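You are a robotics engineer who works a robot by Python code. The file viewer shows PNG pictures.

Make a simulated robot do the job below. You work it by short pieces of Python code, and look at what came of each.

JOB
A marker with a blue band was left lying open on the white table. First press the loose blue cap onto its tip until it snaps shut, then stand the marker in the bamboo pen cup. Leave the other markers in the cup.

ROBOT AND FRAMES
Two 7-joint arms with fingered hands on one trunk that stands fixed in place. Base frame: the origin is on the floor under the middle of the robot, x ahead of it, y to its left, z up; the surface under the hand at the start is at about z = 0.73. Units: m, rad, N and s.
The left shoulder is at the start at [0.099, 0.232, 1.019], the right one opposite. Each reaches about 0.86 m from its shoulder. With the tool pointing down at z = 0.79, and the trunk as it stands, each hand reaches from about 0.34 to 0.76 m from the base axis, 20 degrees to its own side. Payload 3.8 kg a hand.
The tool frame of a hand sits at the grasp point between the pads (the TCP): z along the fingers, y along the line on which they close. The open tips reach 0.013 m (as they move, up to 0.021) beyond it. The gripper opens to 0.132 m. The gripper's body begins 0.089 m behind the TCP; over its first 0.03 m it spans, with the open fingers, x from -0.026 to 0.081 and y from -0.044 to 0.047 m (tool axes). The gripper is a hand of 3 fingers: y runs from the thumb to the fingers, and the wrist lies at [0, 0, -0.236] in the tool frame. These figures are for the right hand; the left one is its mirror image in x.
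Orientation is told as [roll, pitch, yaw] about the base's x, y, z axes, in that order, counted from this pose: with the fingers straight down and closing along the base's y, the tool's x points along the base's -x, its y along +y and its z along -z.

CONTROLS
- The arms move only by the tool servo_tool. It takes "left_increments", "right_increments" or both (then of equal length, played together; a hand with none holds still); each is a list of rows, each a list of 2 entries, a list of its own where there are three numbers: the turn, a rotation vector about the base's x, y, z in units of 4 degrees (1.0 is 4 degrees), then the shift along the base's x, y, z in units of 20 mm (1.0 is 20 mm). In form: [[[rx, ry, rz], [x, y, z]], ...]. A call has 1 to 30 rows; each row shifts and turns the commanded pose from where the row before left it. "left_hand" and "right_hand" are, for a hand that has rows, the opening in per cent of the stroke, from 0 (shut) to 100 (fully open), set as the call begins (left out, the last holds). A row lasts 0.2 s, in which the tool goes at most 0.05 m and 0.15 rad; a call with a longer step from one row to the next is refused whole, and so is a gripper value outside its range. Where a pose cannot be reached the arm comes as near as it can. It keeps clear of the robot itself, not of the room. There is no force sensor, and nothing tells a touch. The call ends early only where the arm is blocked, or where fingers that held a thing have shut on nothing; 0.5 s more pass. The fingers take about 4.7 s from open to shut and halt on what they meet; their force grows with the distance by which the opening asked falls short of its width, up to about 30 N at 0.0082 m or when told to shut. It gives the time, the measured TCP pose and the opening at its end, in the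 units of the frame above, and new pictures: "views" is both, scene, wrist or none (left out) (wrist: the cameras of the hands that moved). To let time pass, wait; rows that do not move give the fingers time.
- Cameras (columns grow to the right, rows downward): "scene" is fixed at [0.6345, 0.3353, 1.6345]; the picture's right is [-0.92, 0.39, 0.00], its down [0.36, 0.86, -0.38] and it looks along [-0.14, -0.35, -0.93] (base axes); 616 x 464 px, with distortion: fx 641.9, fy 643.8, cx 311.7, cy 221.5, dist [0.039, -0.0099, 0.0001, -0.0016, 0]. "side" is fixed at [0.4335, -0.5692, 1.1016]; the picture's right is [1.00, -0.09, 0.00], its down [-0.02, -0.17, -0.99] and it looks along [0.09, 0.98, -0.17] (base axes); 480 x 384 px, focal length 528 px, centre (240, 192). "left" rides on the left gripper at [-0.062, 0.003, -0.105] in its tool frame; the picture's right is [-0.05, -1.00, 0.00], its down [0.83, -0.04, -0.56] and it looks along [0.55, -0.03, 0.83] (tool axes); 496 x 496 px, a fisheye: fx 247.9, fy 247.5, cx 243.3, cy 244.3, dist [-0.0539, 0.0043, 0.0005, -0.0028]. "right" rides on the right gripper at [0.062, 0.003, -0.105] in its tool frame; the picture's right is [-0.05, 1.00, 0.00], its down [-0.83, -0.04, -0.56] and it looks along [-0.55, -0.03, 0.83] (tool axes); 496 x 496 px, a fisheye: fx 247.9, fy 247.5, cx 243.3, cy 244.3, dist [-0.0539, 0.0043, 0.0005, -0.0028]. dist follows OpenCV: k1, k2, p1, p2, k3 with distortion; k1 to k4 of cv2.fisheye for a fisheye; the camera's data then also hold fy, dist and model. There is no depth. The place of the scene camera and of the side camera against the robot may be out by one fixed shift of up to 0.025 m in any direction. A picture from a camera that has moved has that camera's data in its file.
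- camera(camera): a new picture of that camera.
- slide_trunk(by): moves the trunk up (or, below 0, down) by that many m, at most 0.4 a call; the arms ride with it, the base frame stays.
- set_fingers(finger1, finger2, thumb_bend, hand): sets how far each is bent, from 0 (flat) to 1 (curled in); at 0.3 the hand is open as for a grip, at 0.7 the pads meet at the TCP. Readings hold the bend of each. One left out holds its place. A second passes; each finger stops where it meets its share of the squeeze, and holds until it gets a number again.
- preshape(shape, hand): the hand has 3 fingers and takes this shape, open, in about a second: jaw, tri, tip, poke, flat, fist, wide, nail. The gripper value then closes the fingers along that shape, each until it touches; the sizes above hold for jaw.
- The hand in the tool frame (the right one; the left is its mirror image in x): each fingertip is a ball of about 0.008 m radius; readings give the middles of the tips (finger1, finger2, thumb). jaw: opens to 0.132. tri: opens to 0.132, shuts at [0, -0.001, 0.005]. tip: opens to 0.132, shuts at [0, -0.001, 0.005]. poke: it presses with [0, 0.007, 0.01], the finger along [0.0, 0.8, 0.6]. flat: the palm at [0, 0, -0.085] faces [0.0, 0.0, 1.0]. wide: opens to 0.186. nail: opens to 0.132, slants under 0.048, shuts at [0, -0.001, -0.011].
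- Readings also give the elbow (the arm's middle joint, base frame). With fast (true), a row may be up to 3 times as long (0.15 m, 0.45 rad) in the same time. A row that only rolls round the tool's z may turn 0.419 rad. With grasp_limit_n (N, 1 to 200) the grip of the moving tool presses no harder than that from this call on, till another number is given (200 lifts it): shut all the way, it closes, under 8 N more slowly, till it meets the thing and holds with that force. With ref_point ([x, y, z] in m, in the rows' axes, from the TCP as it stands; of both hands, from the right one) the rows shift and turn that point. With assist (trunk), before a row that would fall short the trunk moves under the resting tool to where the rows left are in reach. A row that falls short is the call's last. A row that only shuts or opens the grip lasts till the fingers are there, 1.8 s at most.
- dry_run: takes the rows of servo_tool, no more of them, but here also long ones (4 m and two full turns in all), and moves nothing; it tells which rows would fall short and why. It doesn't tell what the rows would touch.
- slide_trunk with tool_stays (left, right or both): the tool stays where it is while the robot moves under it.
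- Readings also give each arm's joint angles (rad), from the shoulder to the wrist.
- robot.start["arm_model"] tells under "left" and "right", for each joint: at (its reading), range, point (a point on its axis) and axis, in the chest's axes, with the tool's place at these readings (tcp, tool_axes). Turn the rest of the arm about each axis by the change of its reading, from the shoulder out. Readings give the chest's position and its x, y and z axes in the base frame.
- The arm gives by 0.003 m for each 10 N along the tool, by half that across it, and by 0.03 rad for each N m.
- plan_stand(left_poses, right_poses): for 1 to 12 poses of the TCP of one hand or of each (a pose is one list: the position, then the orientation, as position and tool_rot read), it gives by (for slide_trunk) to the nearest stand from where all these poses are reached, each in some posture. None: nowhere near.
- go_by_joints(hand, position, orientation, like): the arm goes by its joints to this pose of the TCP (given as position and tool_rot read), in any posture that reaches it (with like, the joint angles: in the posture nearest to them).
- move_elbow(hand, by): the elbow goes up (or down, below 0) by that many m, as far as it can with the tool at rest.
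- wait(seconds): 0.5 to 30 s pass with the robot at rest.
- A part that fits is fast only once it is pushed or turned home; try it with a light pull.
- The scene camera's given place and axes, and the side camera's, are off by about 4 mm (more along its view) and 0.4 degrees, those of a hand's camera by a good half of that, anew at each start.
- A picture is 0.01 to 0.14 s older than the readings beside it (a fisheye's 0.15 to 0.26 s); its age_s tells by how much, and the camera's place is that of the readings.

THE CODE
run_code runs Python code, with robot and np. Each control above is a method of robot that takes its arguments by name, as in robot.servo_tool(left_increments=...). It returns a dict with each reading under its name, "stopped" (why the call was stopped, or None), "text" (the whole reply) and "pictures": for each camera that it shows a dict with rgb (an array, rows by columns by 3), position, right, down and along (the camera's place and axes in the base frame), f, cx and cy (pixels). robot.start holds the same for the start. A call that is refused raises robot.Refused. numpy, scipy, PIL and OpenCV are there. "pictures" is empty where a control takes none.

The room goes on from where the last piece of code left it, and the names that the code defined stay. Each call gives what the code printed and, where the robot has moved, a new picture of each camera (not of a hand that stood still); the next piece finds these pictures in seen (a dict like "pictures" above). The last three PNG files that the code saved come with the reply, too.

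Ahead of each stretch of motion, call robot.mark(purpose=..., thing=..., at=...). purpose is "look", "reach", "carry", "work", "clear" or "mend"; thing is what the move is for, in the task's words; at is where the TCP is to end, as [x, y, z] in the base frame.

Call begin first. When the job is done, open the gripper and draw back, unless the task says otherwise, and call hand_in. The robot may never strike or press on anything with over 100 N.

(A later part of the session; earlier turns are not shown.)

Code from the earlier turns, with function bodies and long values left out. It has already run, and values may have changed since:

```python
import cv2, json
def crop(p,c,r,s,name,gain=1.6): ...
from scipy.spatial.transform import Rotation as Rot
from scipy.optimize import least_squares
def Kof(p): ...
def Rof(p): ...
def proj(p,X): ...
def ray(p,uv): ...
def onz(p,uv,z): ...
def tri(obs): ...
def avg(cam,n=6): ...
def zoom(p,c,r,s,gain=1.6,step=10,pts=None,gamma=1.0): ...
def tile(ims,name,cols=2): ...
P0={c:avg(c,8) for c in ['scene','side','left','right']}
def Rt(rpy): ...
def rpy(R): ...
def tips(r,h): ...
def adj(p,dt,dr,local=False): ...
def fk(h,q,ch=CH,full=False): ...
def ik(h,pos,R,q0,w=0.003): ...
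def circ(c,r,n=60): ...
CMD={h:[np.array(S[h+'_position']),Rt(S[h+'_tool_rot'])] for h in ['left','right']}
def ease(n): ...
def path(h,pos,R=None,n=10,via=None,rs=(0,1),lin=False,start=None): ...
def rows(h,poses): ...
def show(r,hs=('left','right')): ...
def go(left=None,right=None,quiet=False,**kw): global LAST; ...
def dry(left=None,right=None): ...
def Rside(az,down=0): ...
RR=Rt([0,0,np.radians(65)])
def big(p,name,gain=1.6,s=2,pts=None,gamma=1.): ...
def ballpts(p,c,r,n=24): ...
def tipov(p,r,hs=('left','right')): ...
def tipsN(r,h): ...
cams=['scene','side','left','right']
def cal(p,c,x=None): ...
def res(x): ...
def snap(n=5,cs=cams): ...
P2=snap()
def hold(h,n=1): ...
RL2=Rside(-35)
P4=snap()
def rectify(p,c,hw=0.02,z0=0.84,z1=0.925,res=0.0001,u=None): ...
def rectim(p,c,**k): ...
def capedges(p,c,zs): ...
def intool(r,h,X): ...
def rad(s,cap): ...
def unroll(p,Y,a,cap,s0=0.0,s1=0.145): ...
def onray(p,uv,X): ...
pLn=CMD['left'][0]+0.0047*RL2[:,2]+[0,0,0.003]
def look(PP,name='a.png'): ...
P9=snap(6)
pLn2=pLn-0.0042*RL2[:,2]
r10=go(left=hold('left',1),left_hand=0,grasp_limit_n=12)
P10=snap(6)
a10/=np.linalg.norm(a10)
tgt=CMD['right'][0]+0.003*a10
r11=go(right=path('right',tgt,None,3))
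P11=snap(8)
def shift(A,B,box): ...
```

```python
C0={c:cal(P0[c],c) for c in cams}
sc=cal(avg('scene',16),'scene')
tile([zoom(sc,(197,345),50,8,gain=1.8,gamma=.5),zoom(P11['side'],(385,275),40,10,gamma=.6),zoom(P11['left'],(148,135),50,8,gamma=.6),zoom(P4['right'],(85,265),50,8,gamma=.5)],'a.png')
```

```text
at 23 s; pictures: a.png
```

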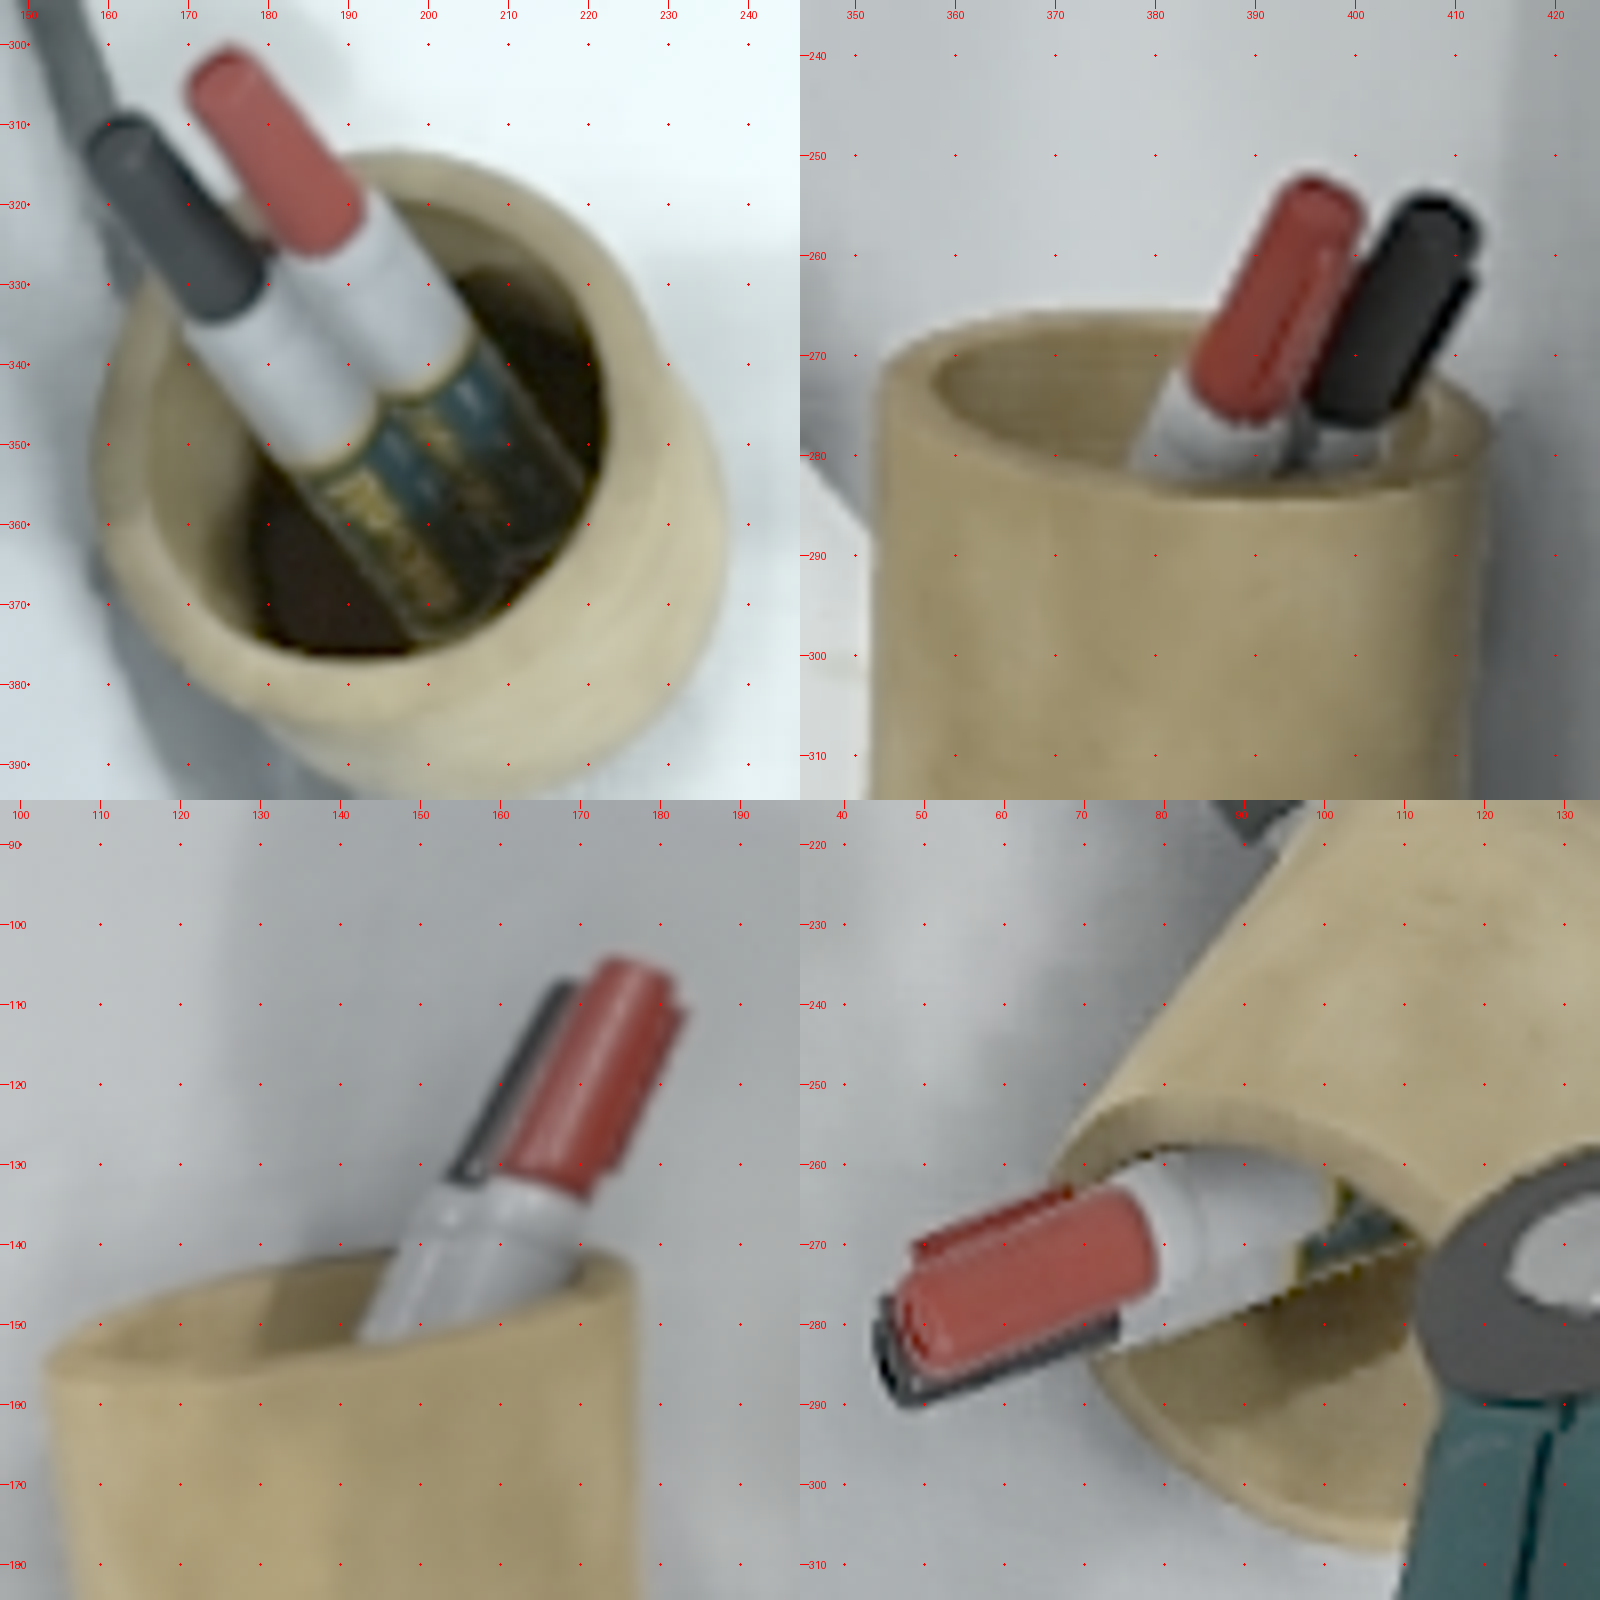

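```python
sd,lf,rt=P11['side'],P11['left'],P4['right']
Lm=0.1385
OB={'red':[(Lm,sc,(173.7,303.3)),(Lm,sd,(396.5,255)),(Lm,lf,(177.3,105.5)),(Lm,rt,(49.3,280.3)),(0.1026,sc,(186.8,321.8)),(0.1026,sd,(388.8,272.3)),(0.1026,lf,(165.3,133)),(0.1026,rt,(75.5,270)),(0.0692,sc,(199.5,338.5)),(0.025,sc,(213.5,359))],
'black':[(Lm,sc,(161.3,312)),(Lm,sd,(408,257)),(0.1026,sc,(174.3,330)),(0.1026,sd,(400.5,273.3)),(0.0692,sc,(187.3,347.8)),(0.025,sc,(202.5,368.5))]}
MK={}
for k,ob in OB.items():
    def f(x):
        a=np.array([x[3],x[4],1]);a/=np.linalg.norm(a)
        return np.concatenate([proj(p,x[:3]+s_*a)[0]-uv for s_,p,uv in ob])
    s=least_squares(f,[0.71,0.16,0.76,0,-0.5],x_scale=[.001,.001,.001,.01,.01]);a=np.r_[s.x[3:],1];a/=np.linalg.norm(a);MK[k]=(s.x[:3],a);print(k,s.x[:3],a,s.x[:3]+Lm*a,np.round(s.fun,1))
RIM=[(sc,0,u) for u in [(165,350),(190,376.7),(222.3,346),(200,320),(212,366),(173,371),(214,327),(167,337)]]+[(sc,1,u) for u in [(157.8,352),(196,313),(190,384.5),(167,375),(218,321)]]+[(sd,0,(357.7,272.5)),(sd,0,(407.5,277.5)),(sd,0,(390,282.5)),(sd,1,(352.3,272.5)),(sd,1,(413.5,278)),(sd,1,(375,265.5)),(lf,1,(102.7,154.3)),(lf,1,(177,143.5)),(lf,0,(109,153.3)),(lf,0,(170.5,143.5)),(rt,1,(84,251.3)),(rt,1,(103,308.5)),(rt,0,(88,257.3)),(rt,0,(103,304.5))]
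def f(x):
    o=[]
    for p,k,uv in RIM:
        pp=proj(p,circ(x[:3],x[3+k],720));d=np.linalg.norm(pp-uv,axis=1);i=d.argmin();t=pp[(i+1)%720]-pp[i-1];t/=np.linalg.norm(t);e=np.array(uv)-pp[i];o.append(t[0]*e[1]-t[1]*e[0])
    return np.array(o)
s=least_squares(f,[0.7162,0.1369,0.8384,0.035,0.0425],x_scale=.001,diff_step=1e-5);CUP=s.x;print(CUP,np.round(s.fun,1))
for k,(b,a) in MK.items(): print(k,'butt rel',b[:2]-CUP[:2],np.linalg.norm(b[:2]-CUP[:2]),'at rim',(b+a*(CUP[2]-b[2])/a[2])[:2]-CUP[:2])
def segd(P,b,a,L=Lm):
    t=np.clip((P-b)@a,0,L);return np.linalg.norm(P-b-t[:,None]*a,axis=1)
best=[]
for dx in np.arange(-0.03,0.0301,0.001):
  for dy in np.arange(-0.03,0.0301,0.001):
    Pz=np.c_[np.full(40,CUP[0]+dx),np.full(40,CUP[1]+dy),np.linspace(0.755,0.9,40)]
    best.append((min(CUP[3]-0.00835-np.hypot(dx,dy),*[segd(Pz,*MK[k]).min()-0.0167 for k in MK]),dx,dy))
print(np.array(sorted(best,reverse=True)[:8]))
```

```text
red [0.7    0.1579 0.7641] [ 0.1193 -0.4875  0.8649] [0.7166 0.0903 0.8839] [ 1.   0.4  0.8 -0.9 -0.5  0.1 -1.2 -1.1  1.   0.4 -0.5  0.  -1.8  0.  -1.1 -0.5 -0.3 -0.1 -0.1 -0.4]
black [0.7175 0.1647 0.7629] [ 0.1203 -0.5255  0.8423] [0.7341 0.0919 0.8796] [ 0.1 -0.4  1.3 -0.5  0.8  0.7 -0.9  0.4 -0.2 -0.3 -0.4  0. ]
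[0.7167 0.1364 0.8413 0.0346 0.0426] [-0.6 -0.3 -0.1 -0.6 -2.   0.6 -0.6  0.5 -0.2 -0.4  0.4  0.4 -0.2  1.3 -0.6  0.8  1.1 -0.9 -0.8 -0.3  1.   0.6  1.5 -1.1  0.4 -0.3  0.6]
red butt rel [-0.0167  0.0215] 0.027200375582732816 at rim [-0.006  -0.0221]
black butt rel [0.0007 0.0283] 0.028307034455344316 at rim [ 0.0119 -0.0206]
[[0.0012 0.024  0.007 ]
 [0.0011 0.025  0.002 ]
 [0.0011 0.025  0.003 ]
 [0.001  0.024  0.006 ]
 [0.0009 0.024  0.008 ]
 [0.0009 0.023  0.01  ]
 [0.0009 0.025  0.004 ]
 [0.0009 0.025  0.001 ]]
at 23 s; pictures: none, as the robot has not moved
```

```python
pRout=np.array([0.455,-0.09,0.98])
robot.mark(purpose='clear',thing='blue cap',at=[float(a) for a in pRout])
r12=go(right=hold('right'),right_hand=13);show(r12,['left'])
P12=snap(8);look(P12)
tile([zoom(P12['left'],(245,245),120,4,gamma=.7),zoom(P12['side'],(256,305),60,8,gamma=.7)],'b.png')
```

```text
t 23.7 stopped None chest [0.0556, 0.0002, 1.0038]
right [0.5384, 0.1214, 0.869] [0.139, 0.008, 1.135] err [-0.0002 -0.0006 -0.0028] [-0.0002 -0.0065  0.0002] w 0.0184 
   tips [[0.0115, 0.0178, 0.0055], [-0.0122, 0.0161, 0.0048], [-0.0006, -0.0187, 0.004]] [0.64, 0.65, 0.64] 
   q [2.307, 0.295, -1.257, 0.876, 1.785, -1.721, -1.593] elbow [0.4068, -0.1387, 1.061]
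t 23.7 stopped None chest [0.0556, 0.0002, 1.0038]
left [0.5267, 0.1278, 0.8254] [-2.065, -1.569, 1.455] err [-0.      0.0005  0.0014] [-0.0018  0.0002  0.0009] w 0.0142 
   tips [[-0.0122, 0.0144, 0.0052], [0.0114, 0.0147, 0.005], [-0.0004, -0.0139, 0.004]] [0.67, 0.66, 0.66] 
   q [0.463, 0.634, -0.113, 2.321, -2.606, 0.445, -1.48] elbow [0.1011, 0.4179, 0.7182]
at 24 s; pictures: scene, right, left, side, a.png, b.png
```

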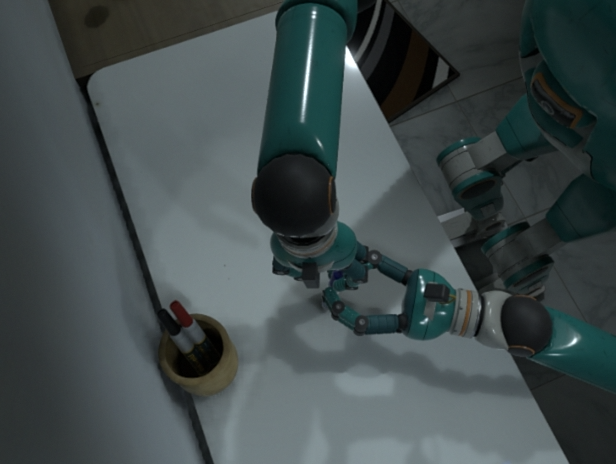

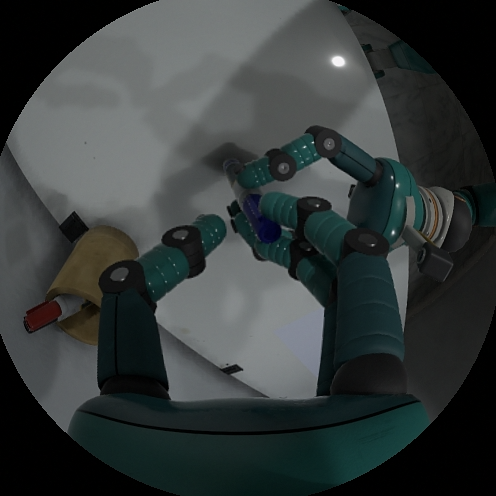

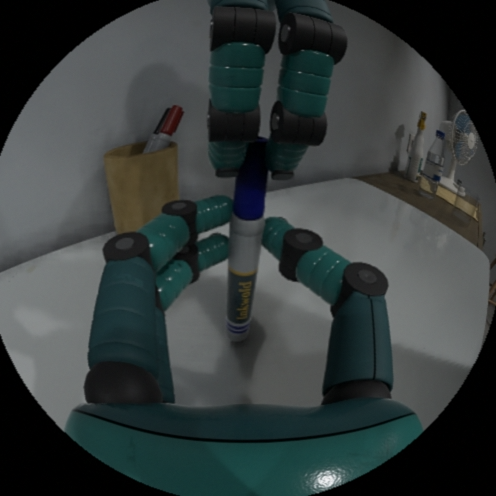

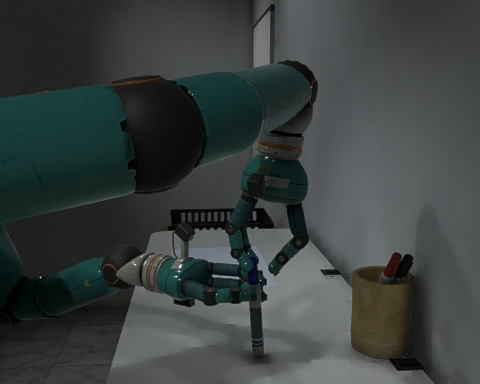

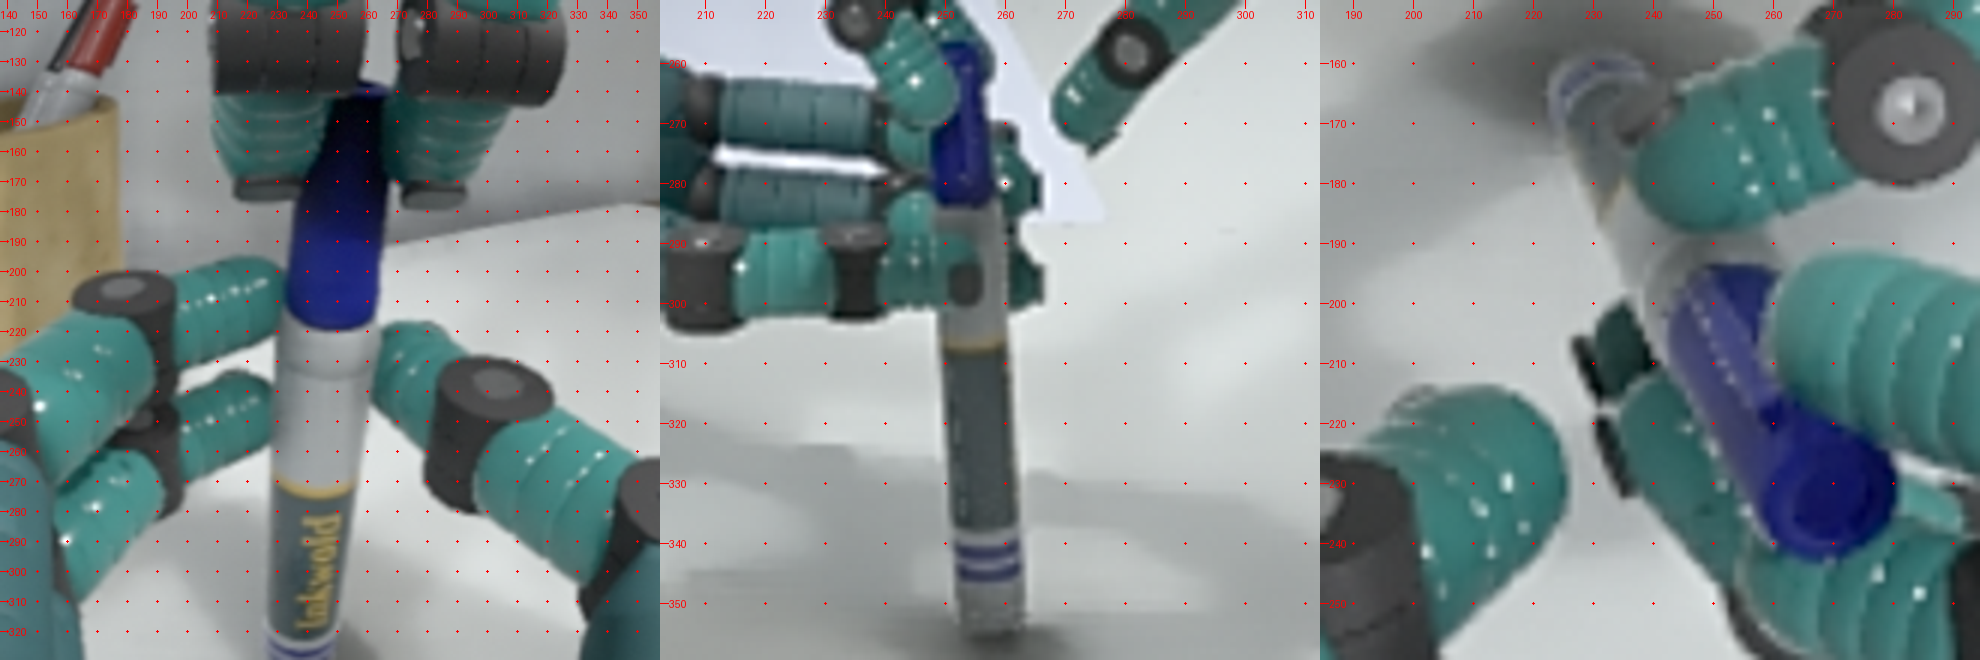

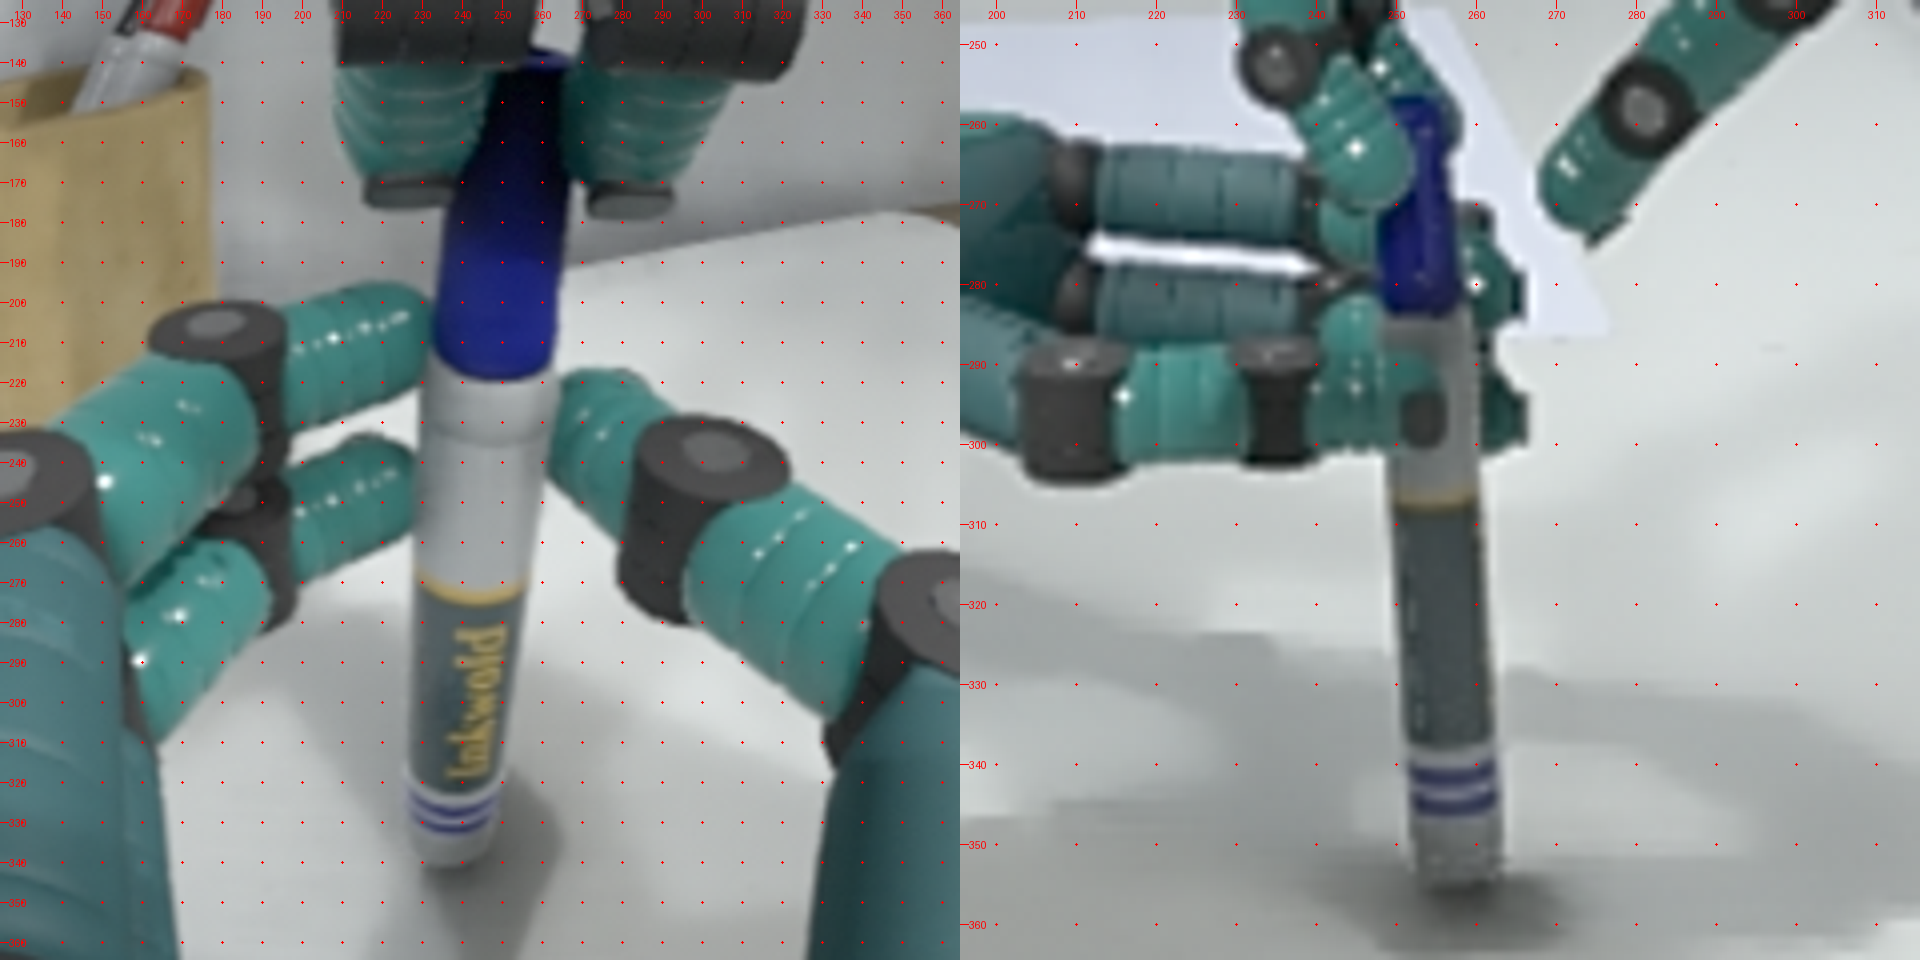

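```python
for PP,nm in ((P9,'9'),(P11,'11'),(P12,'12')):
    for n,c,b in [('cup','left',(150,100,190,150)),('s lpalm','side',(150,255,200,300)),('s rpalm','side',(235,100,295,165)),('r cup','right',(20,230,100,340))]:print(nm,n,shift(P10[c],PP[c],b))
tile([zoom(P2['right'],(262,220),44,7,gamma=.7),zoom(P12['right'],(262,220),44,7,gamma=.7),zoom(P11['right'],(262,220),44,7,gamma=.7),zoom(P11['left'],(258,150),51,6,gamma=.6),zoom(P12['left'],(258,150),51,6,gamma=.6),zoom(P12['scene'],(335,280),30,10,gamma=.6)],'a.png',3)
```

```text
9 cup (array([-0.88,  0.62]), 0.996)
9 s lpalm (array([2.24, 0.29]), 0.982)
9 s rpalm (array([ 0.04, -0.22]), 0.972)
9 r cup (array([-0.07, -0.01]), 0.998)
11 cup (array([-0.07,  1.04]), 0.998)
11 s lpalm (array([ 0.03, -0.46]), 0.985)
11 s rpalm (array([-0.08, -1.07]), 0.967)
11 r cup (array([ 0.44, -1.18]), 0.991)
12 cup (array([-0.11,  1.6 ]), 0.997)
12 s lpalm (array([-0.42, -0.63]), 0.981)
12 s rpalm (array([ 0.12, -0.95]), 0.98)
12 r cup (array([ 0.99, -1.11]), 0.982)
at 24 s; pictures: a.png
```

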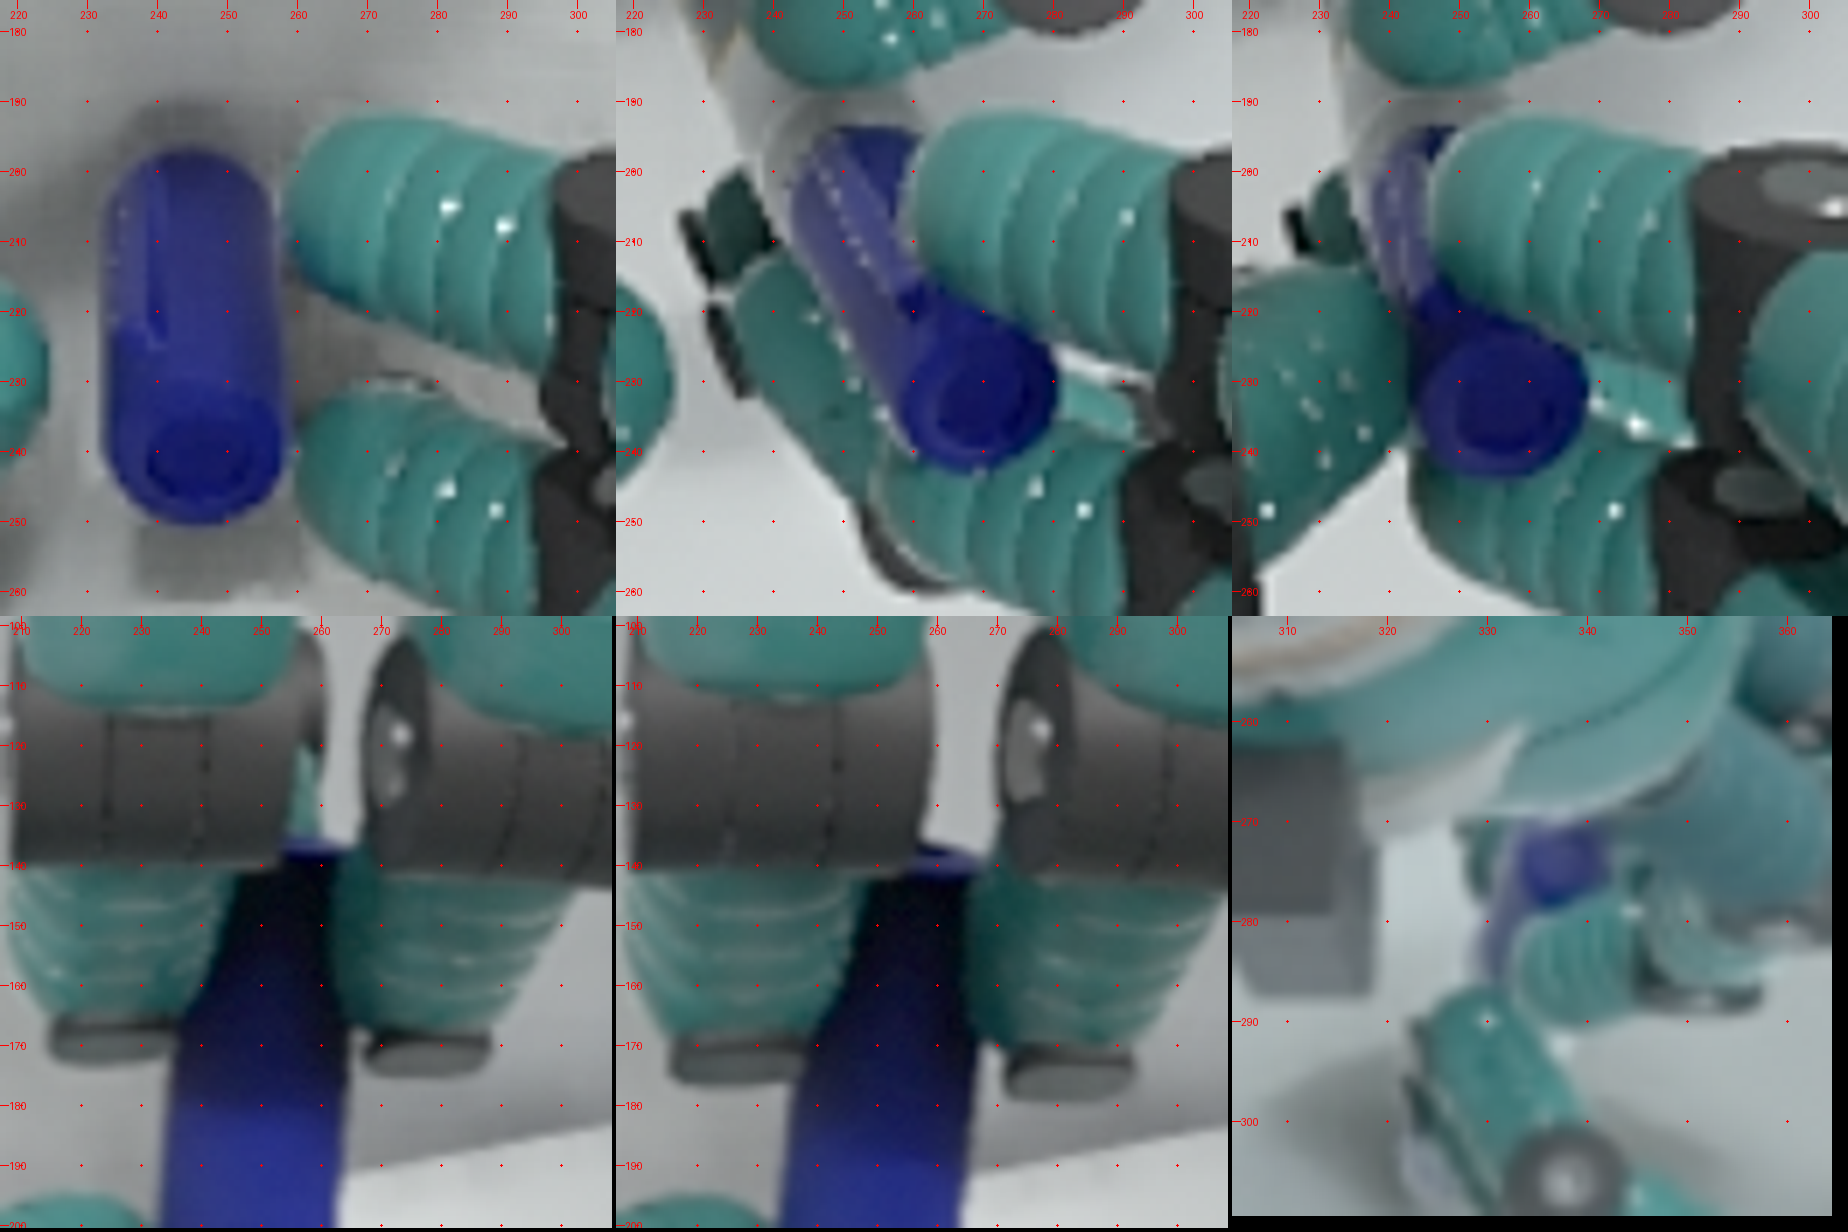

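```python
r13=robot.set_fingers(hand='right',finger1=0.58,finger2=0.66);show(r13)
P13=snap(8);look(P13)
for n,c,b in [('cup','left',(150,100,190,150)),('s lpalm','side',(150,255,200,300)),('s rpalm','side',(235,100,295,165)),('r cup','right',(20,230,100,340))]:print(n,shift(P10[c],P13[c],b))
```

```text
t 24.7 stopped None chest [0.0556, 0.0002, 1.0038]
left [0.5269, 0.1275, 0.8223] [-0.82, -1.566, 0.211] err [ 0.0002  0.0002 -0.0017] [-0.001   0.0047  0.0019] w 0.0142 
   tips [[-0.0122, 0.0144, 0.0052], [0.012, 0.0138, 0.0053], [-0.0004, -0.0139, 0.004]] [0.67, 0.66, 0.66] 
   q [0.463, 0.634, -0.115, 2.318, -2.606, 0.449, -1.48] elbow [0.1011, 0.4179, 0.7182]
right [0.5386, 0.1212, 0.8707] [0.141, 0.01, 1.138] err [ 0.     -0.0008 -0.0011] [-0.0011 -0.0038  0.0032] w 0.0275 
   tips [[0.0123, 0.0231, 0.006], [-0.0125, 0.015, 0.0049], [-0.0006, -0.0187, 0.004]] [0.61, 0.66, 0.64] 
   q [2.311, 0.293, -1.255, 0.873, 1.789, -1.724, -1.595] elbow [0.4065, -0.1335, 1.0578]
cup (array([-0.46,  2.08]), 0.997)
s lpalm (array([-0.18,  0.15]), 0.994)
s rpalm (array([-0.23, -2.34]), 0.959)
r cup (array([ 0.8 , -1.78]), 0.979)
at 25 s; pictures: scene, right, left, side, a.png
```

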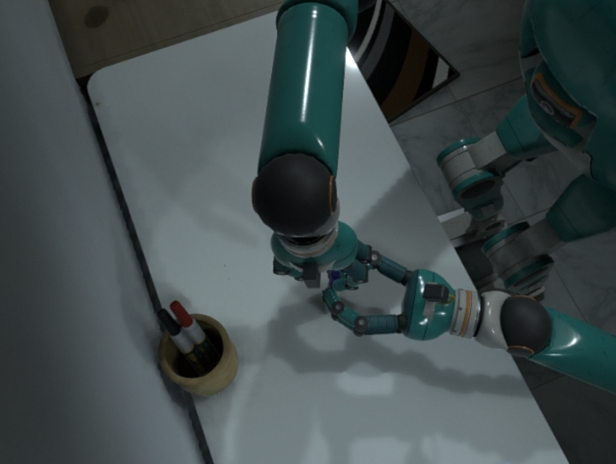

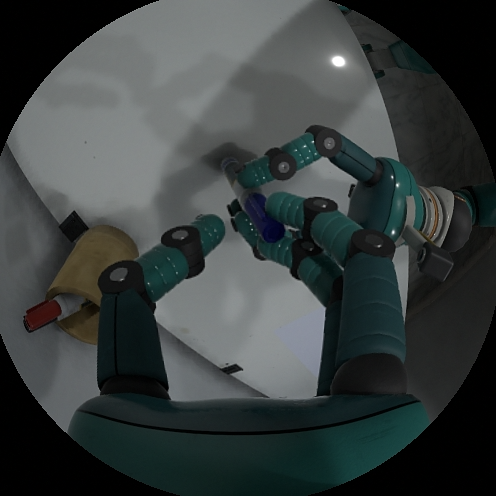

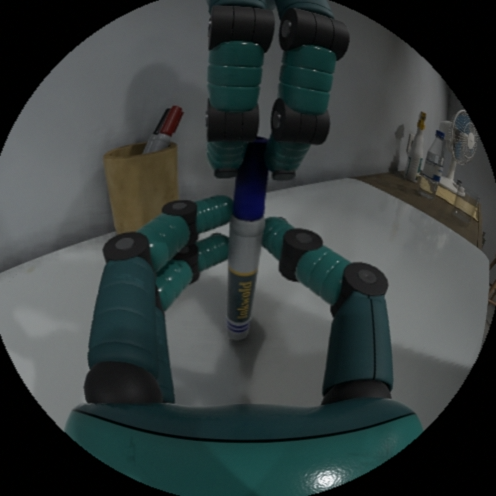

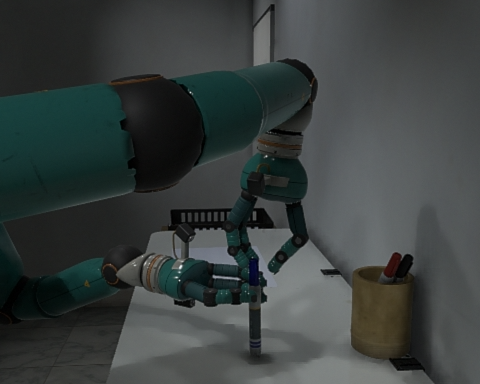

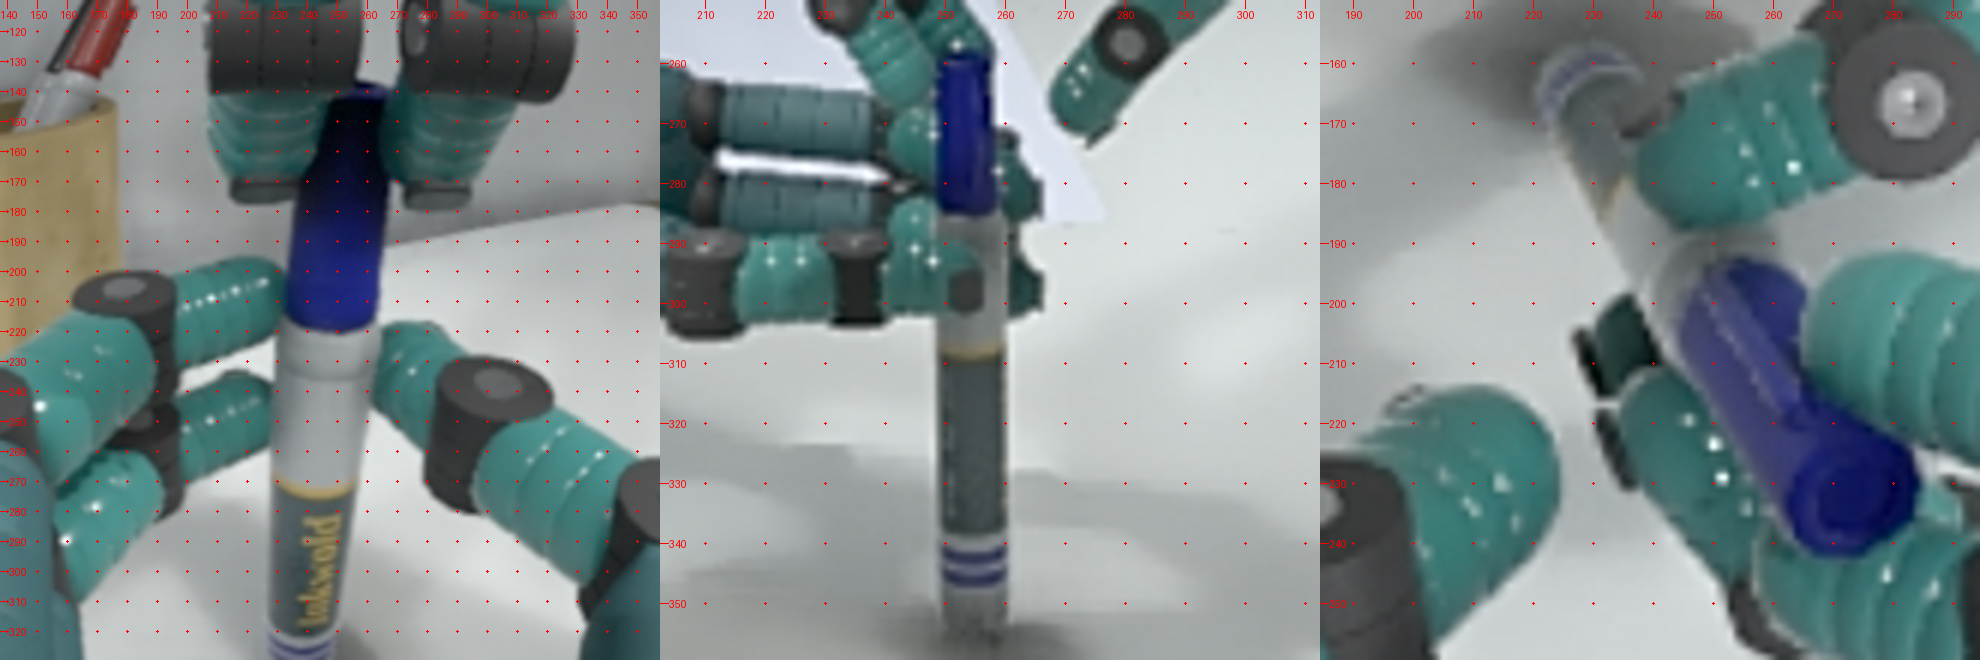

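```python
p,R=CMD['right']
r14=go(right=path('right',p+[0.002,-0.006,0.055],R,7,via=[p+[0,0,0.03],p+[0,0,0.045]]))
P14=snap(10)
tile([zoom(P14['left'],(248,238),120,4,gamma=.7),zoom(P14['side'],(256,305),60,8,gamma=.7)],'a.png')
tile([zoom(P14['right'],(250,190),50,8,gamma=.7),zoom(P14['scene'],(335,285),40,10,gamma=.7)],'b.png')
```

```text
t 26.3 stopped None chest [0.0555, 0.0001, 1.0038]
right [0.5395, 0.1164, 0.9244] [0.143, 0.01, 1.138] err [-0.0011  0.0004 -0.0024] [-0.0003 -0.002   0.0032] w 0.0334 
   tips [[0.0122, 0.0289, 0.0069], [-0.0125, 0.0164, 0.0044], [-0.0006, -0.0187, 0.004]] [0.57, 0.66, 0.64] 
   q [2.393, 0.288, -1.206, 0.784, 1.805, -1.822, -1.632] elbow [0.3983, -0.1303, 1.0901]
at 26 s; pictures: scene, right, left, side, a.png, b.png
```

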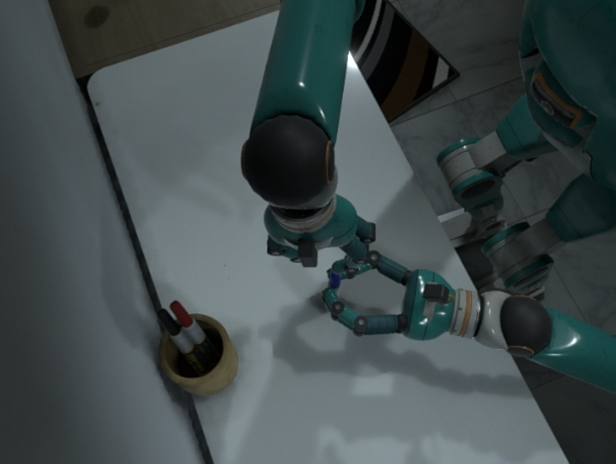

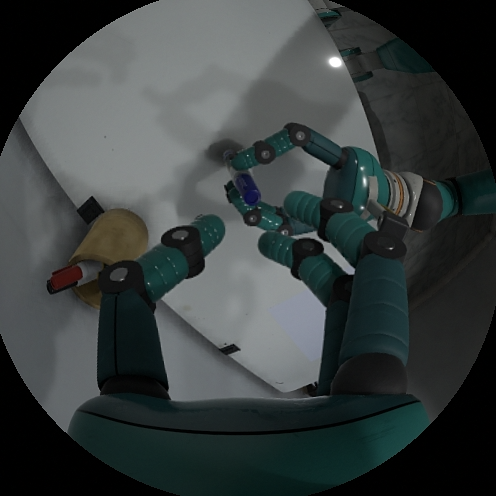

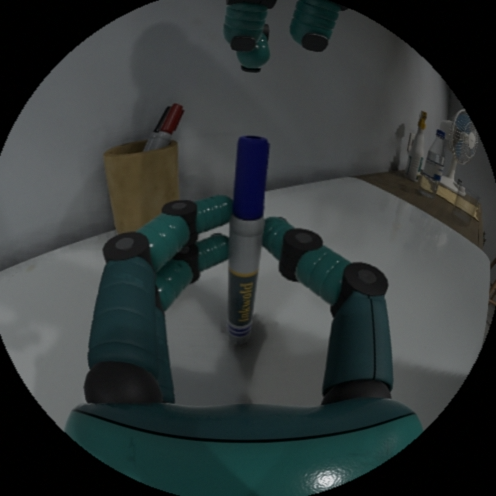

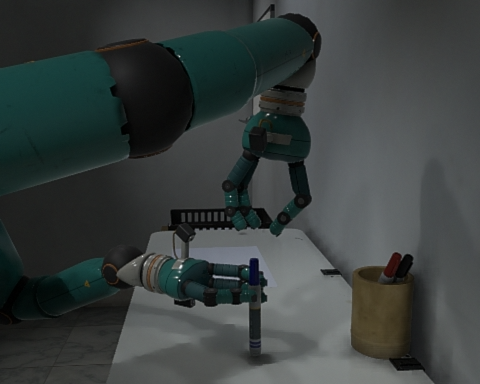

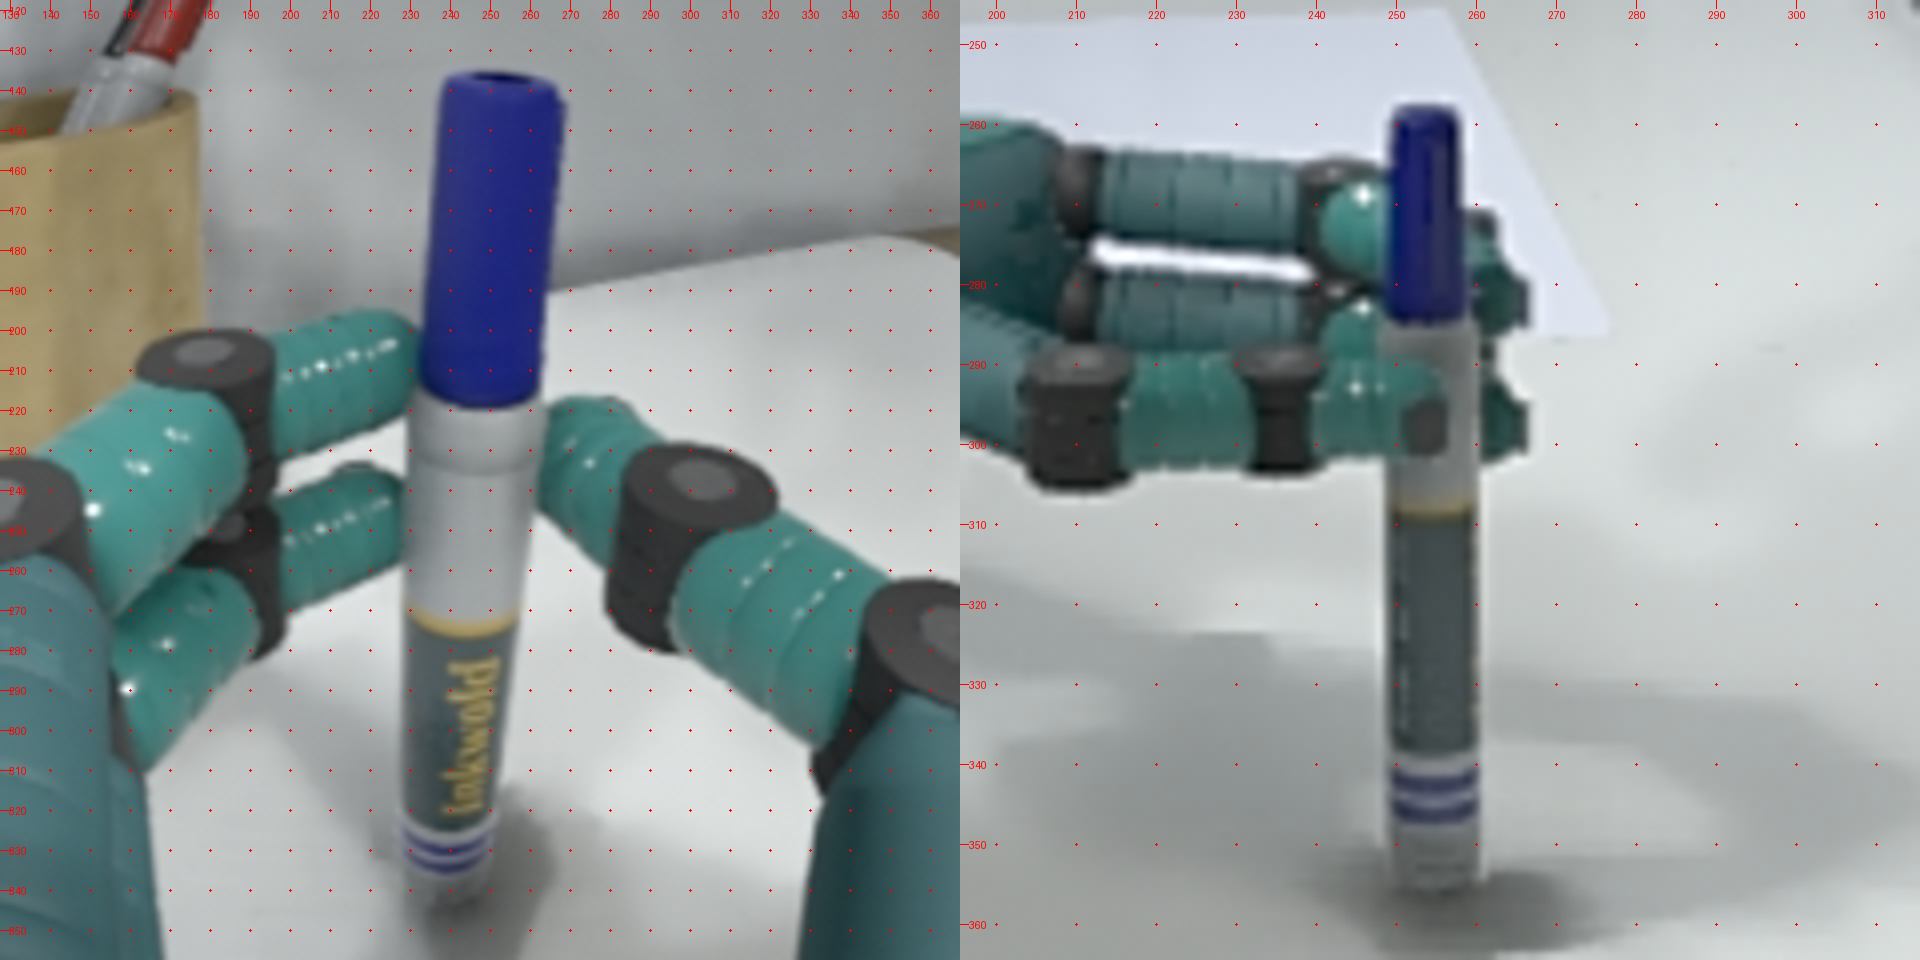

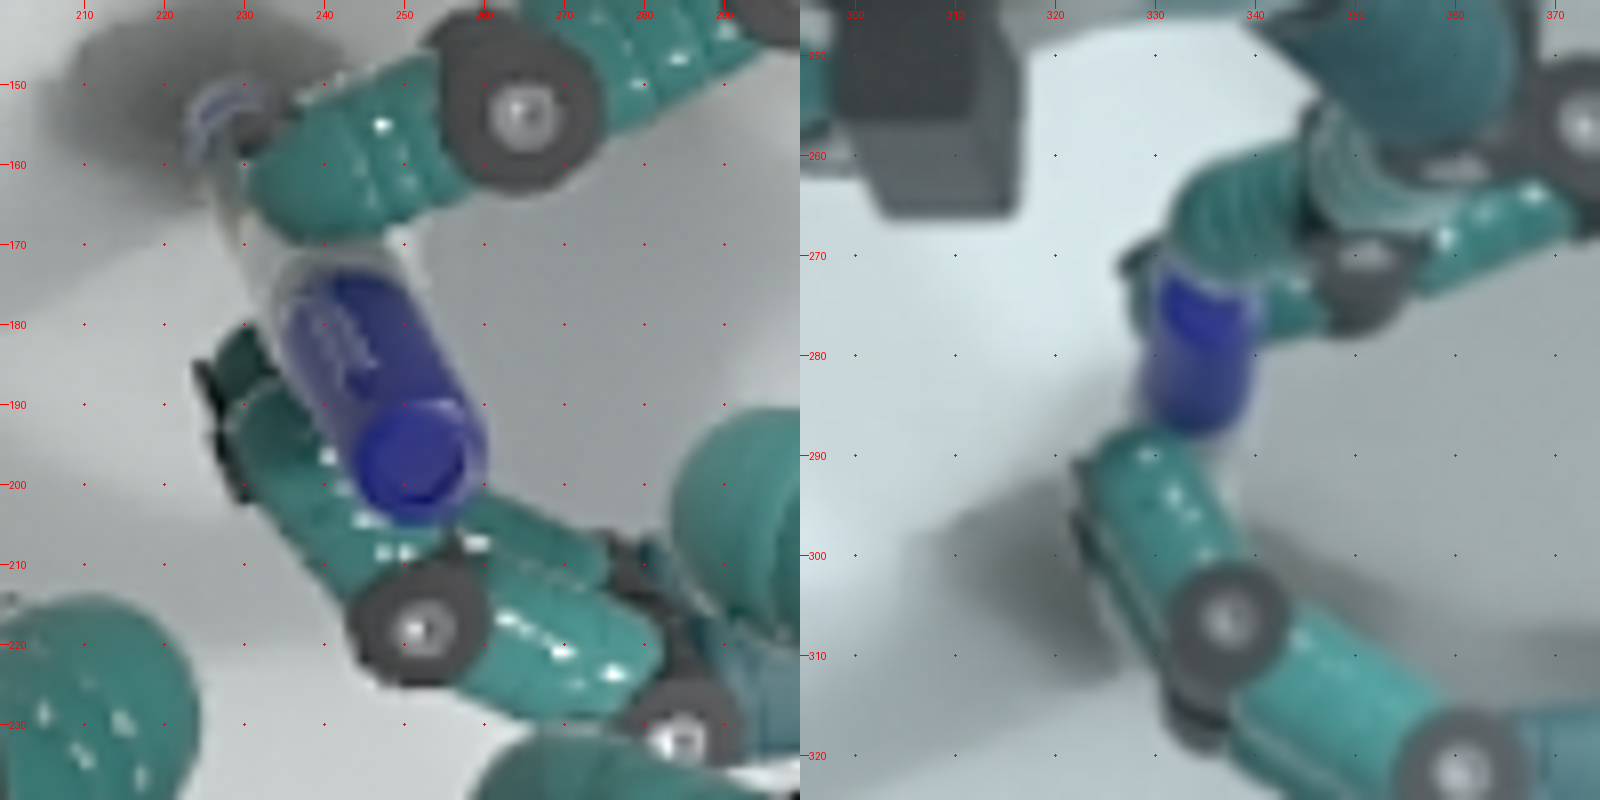

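```python
o={'top':{'side':(253.7,258.7),'left':(252.2,137.5),'right':(251.8,197.3),'scene':(335.2,274.5)},
'mouth':{'side':(253.8,283),'left':(247.7,213.5),'right':(243.5,180),'scene':(333.8,283)},
'yellow':{'side':(254.3,306.7),'left':(242.4,269.5)},
'band':{'side':(254.8,342),'left':(239,326),'right':(228.7,157)}}
M={k:tri([(P14[c],uv) for c,uv in v.items()]) for k,v in o.items()}
p,R=CMD['left']
for k in M:print(k,*M[k],R.T@(M[k][0]-p), R.T@(tri([(P14[c],o[k][c]) for c in ('left','side')])[0]-p))
at=R.T@(M['top'][0]-M['band'][0]);at/=np.linalg.norm(at);bt=R.T@(M['band'][0]-p)-0.016*at;print(at,bt)
nn=np.array([-0.972,-0.233,0]);yy=np.array([-0.233,0.972,0]);c0=np.r_[CUP[:2],0]
RL3=Rot.from_rotvec(np.cross(R@at,[0,0,1])).as_matrix()@R
bh=c0+0.0235*nn+0.003*yy+[0,0,0.856]
pL3=bh-RL3@bt;print(bh,pL3)
pl=hold('left',2)+path('left',pL3,RL3,17,via=[[0.58,0.135,0.885],[0.645,0.135,0.985]])
pr=path('right',[0.49,-0.06,0.96],RR,12);pr+=[pr[-1]]*7
for (a,Ra),(b,Rb) in zip(pl,pr):
    Lp=np.array([a+Ra@v for v in ([-0.047,0,0],[-0.075,0,-0.105])]);Rp=np.array([b+Rb@np.array(v) for v in ([0,0.05,0],[0,-0.05,0],[0,0,0],[0,0.025,0],[0,-0.025,0],[0,0.07,-0.04],[0,0,-0.11])])
    print(a+Ra@bt,np.linalg.norm(Lp[:,None]-Rp[None],axis=2).min(1))
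dry(pl+path('left',pL3+[0,0,-0.085],RL3,6,start=pl[-1]),pr+[pr[-1]]*6)
```

```text
top [0.528  0.1269 0.872 ] [array([ 0.29, -0.32]), array([0.78, 0.68]), array([-0.12, -0.22]), array([0.2 , 0.21])] [-0.048   0.0004  0.0013] [-0.0479  0.0006  0.0009]
mouth [0.5282 0.1265 0.8359] [array([0.21, 0.56]), array([ 0.52, -1.31]), array([0.15, 0.47]), array([0.38, 0.03])] [-0.0119  0.0002  0.0017] [-0.0121  0.0006  0.0007]
yellow [0.5285 0.1277 0.8012] [array([-0.3 ,  0.25]), array([-0.55, -0.82])] [0.0228 0.0014 0.0012] [0.0228 0.0014 0.0012]
band [0.5302 0.1257 0.748 ] [array([0.38, 1.2 ]), array([-0.05, -2.61]), array([2.02, 0.43])] [0.076  0.0006 0.0038] [0.0754 0.0012 0.0019]
[-0.9998 -0.0017 -0.0201] [0.092  0.0007 0.0041]
[0.6932 0.1338 0.856 ] [0.6911 0.1347 0.9481]
[0.5305 0.1255 0.732 ] [0.0595 0.084 ]
[0.5305 0.1255 0.732 ] [0.0633 0.0888]
[0.5318 0.1257 0.7336] [0.0699 0.0967]
[0.5358 0.1263 0.7383] [0.0803 0.1079]
[0.5425 0.1272 0.7463] [0.0963 0.1233]
[0.5516 0.1283 0.7575] [0.1169 0.1429]
[0.563  0.1294 0.7716] [0.1407 0.1655]
[0.5764 0.1306 0.7879] [0.1658 0.189 ]
[0.5911 0.1315 0.8054] [0.1904 0.2104]
[0.6066 0.1324 0.8227] [0.2115 0.23  ]
[0.6224 0.133  0.8381] [0.2286 0.2459]
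[0.6376 0.1334 0.8505] [0.2393 0.2569]
[0.6516 0.1336 0.8589] [0.2469 0.2649]
[0.6641 0.1337 0.8632] [0.2537 0.2714]
[0.6745 0.1338 0.8639] [0.2592 0.2748]
[0.6827 0.1338 0.8621] [0.2634 0.2781]
[0.6885 0.1338 0.8593] [0.2663 0.2807]
[0.692  0.1338 0.8569] [0.268  0.2825]
[0.6932 0.1338 0.856 ] [0.2686 0.2831]
left_increments max step 0.001859894154243563 0.023336369334736515
right_increments max step 0.018808492634733807 0.024088142554164457
every row is in reach
left fingertips at the last pose, as now bent (base frame): [[0.704, 0.143, 0.875], [0.704, 0.143, 0.851], [0.687, 0.121, 0.863]]
right fingertips at the last pose, as now bent (base frame): [[0.459, -0.059, 0.953], [0.48, -0.042, 0.954], [0.506, -0.068, 0.955]]
at 26 s; pictures: scene, side
```

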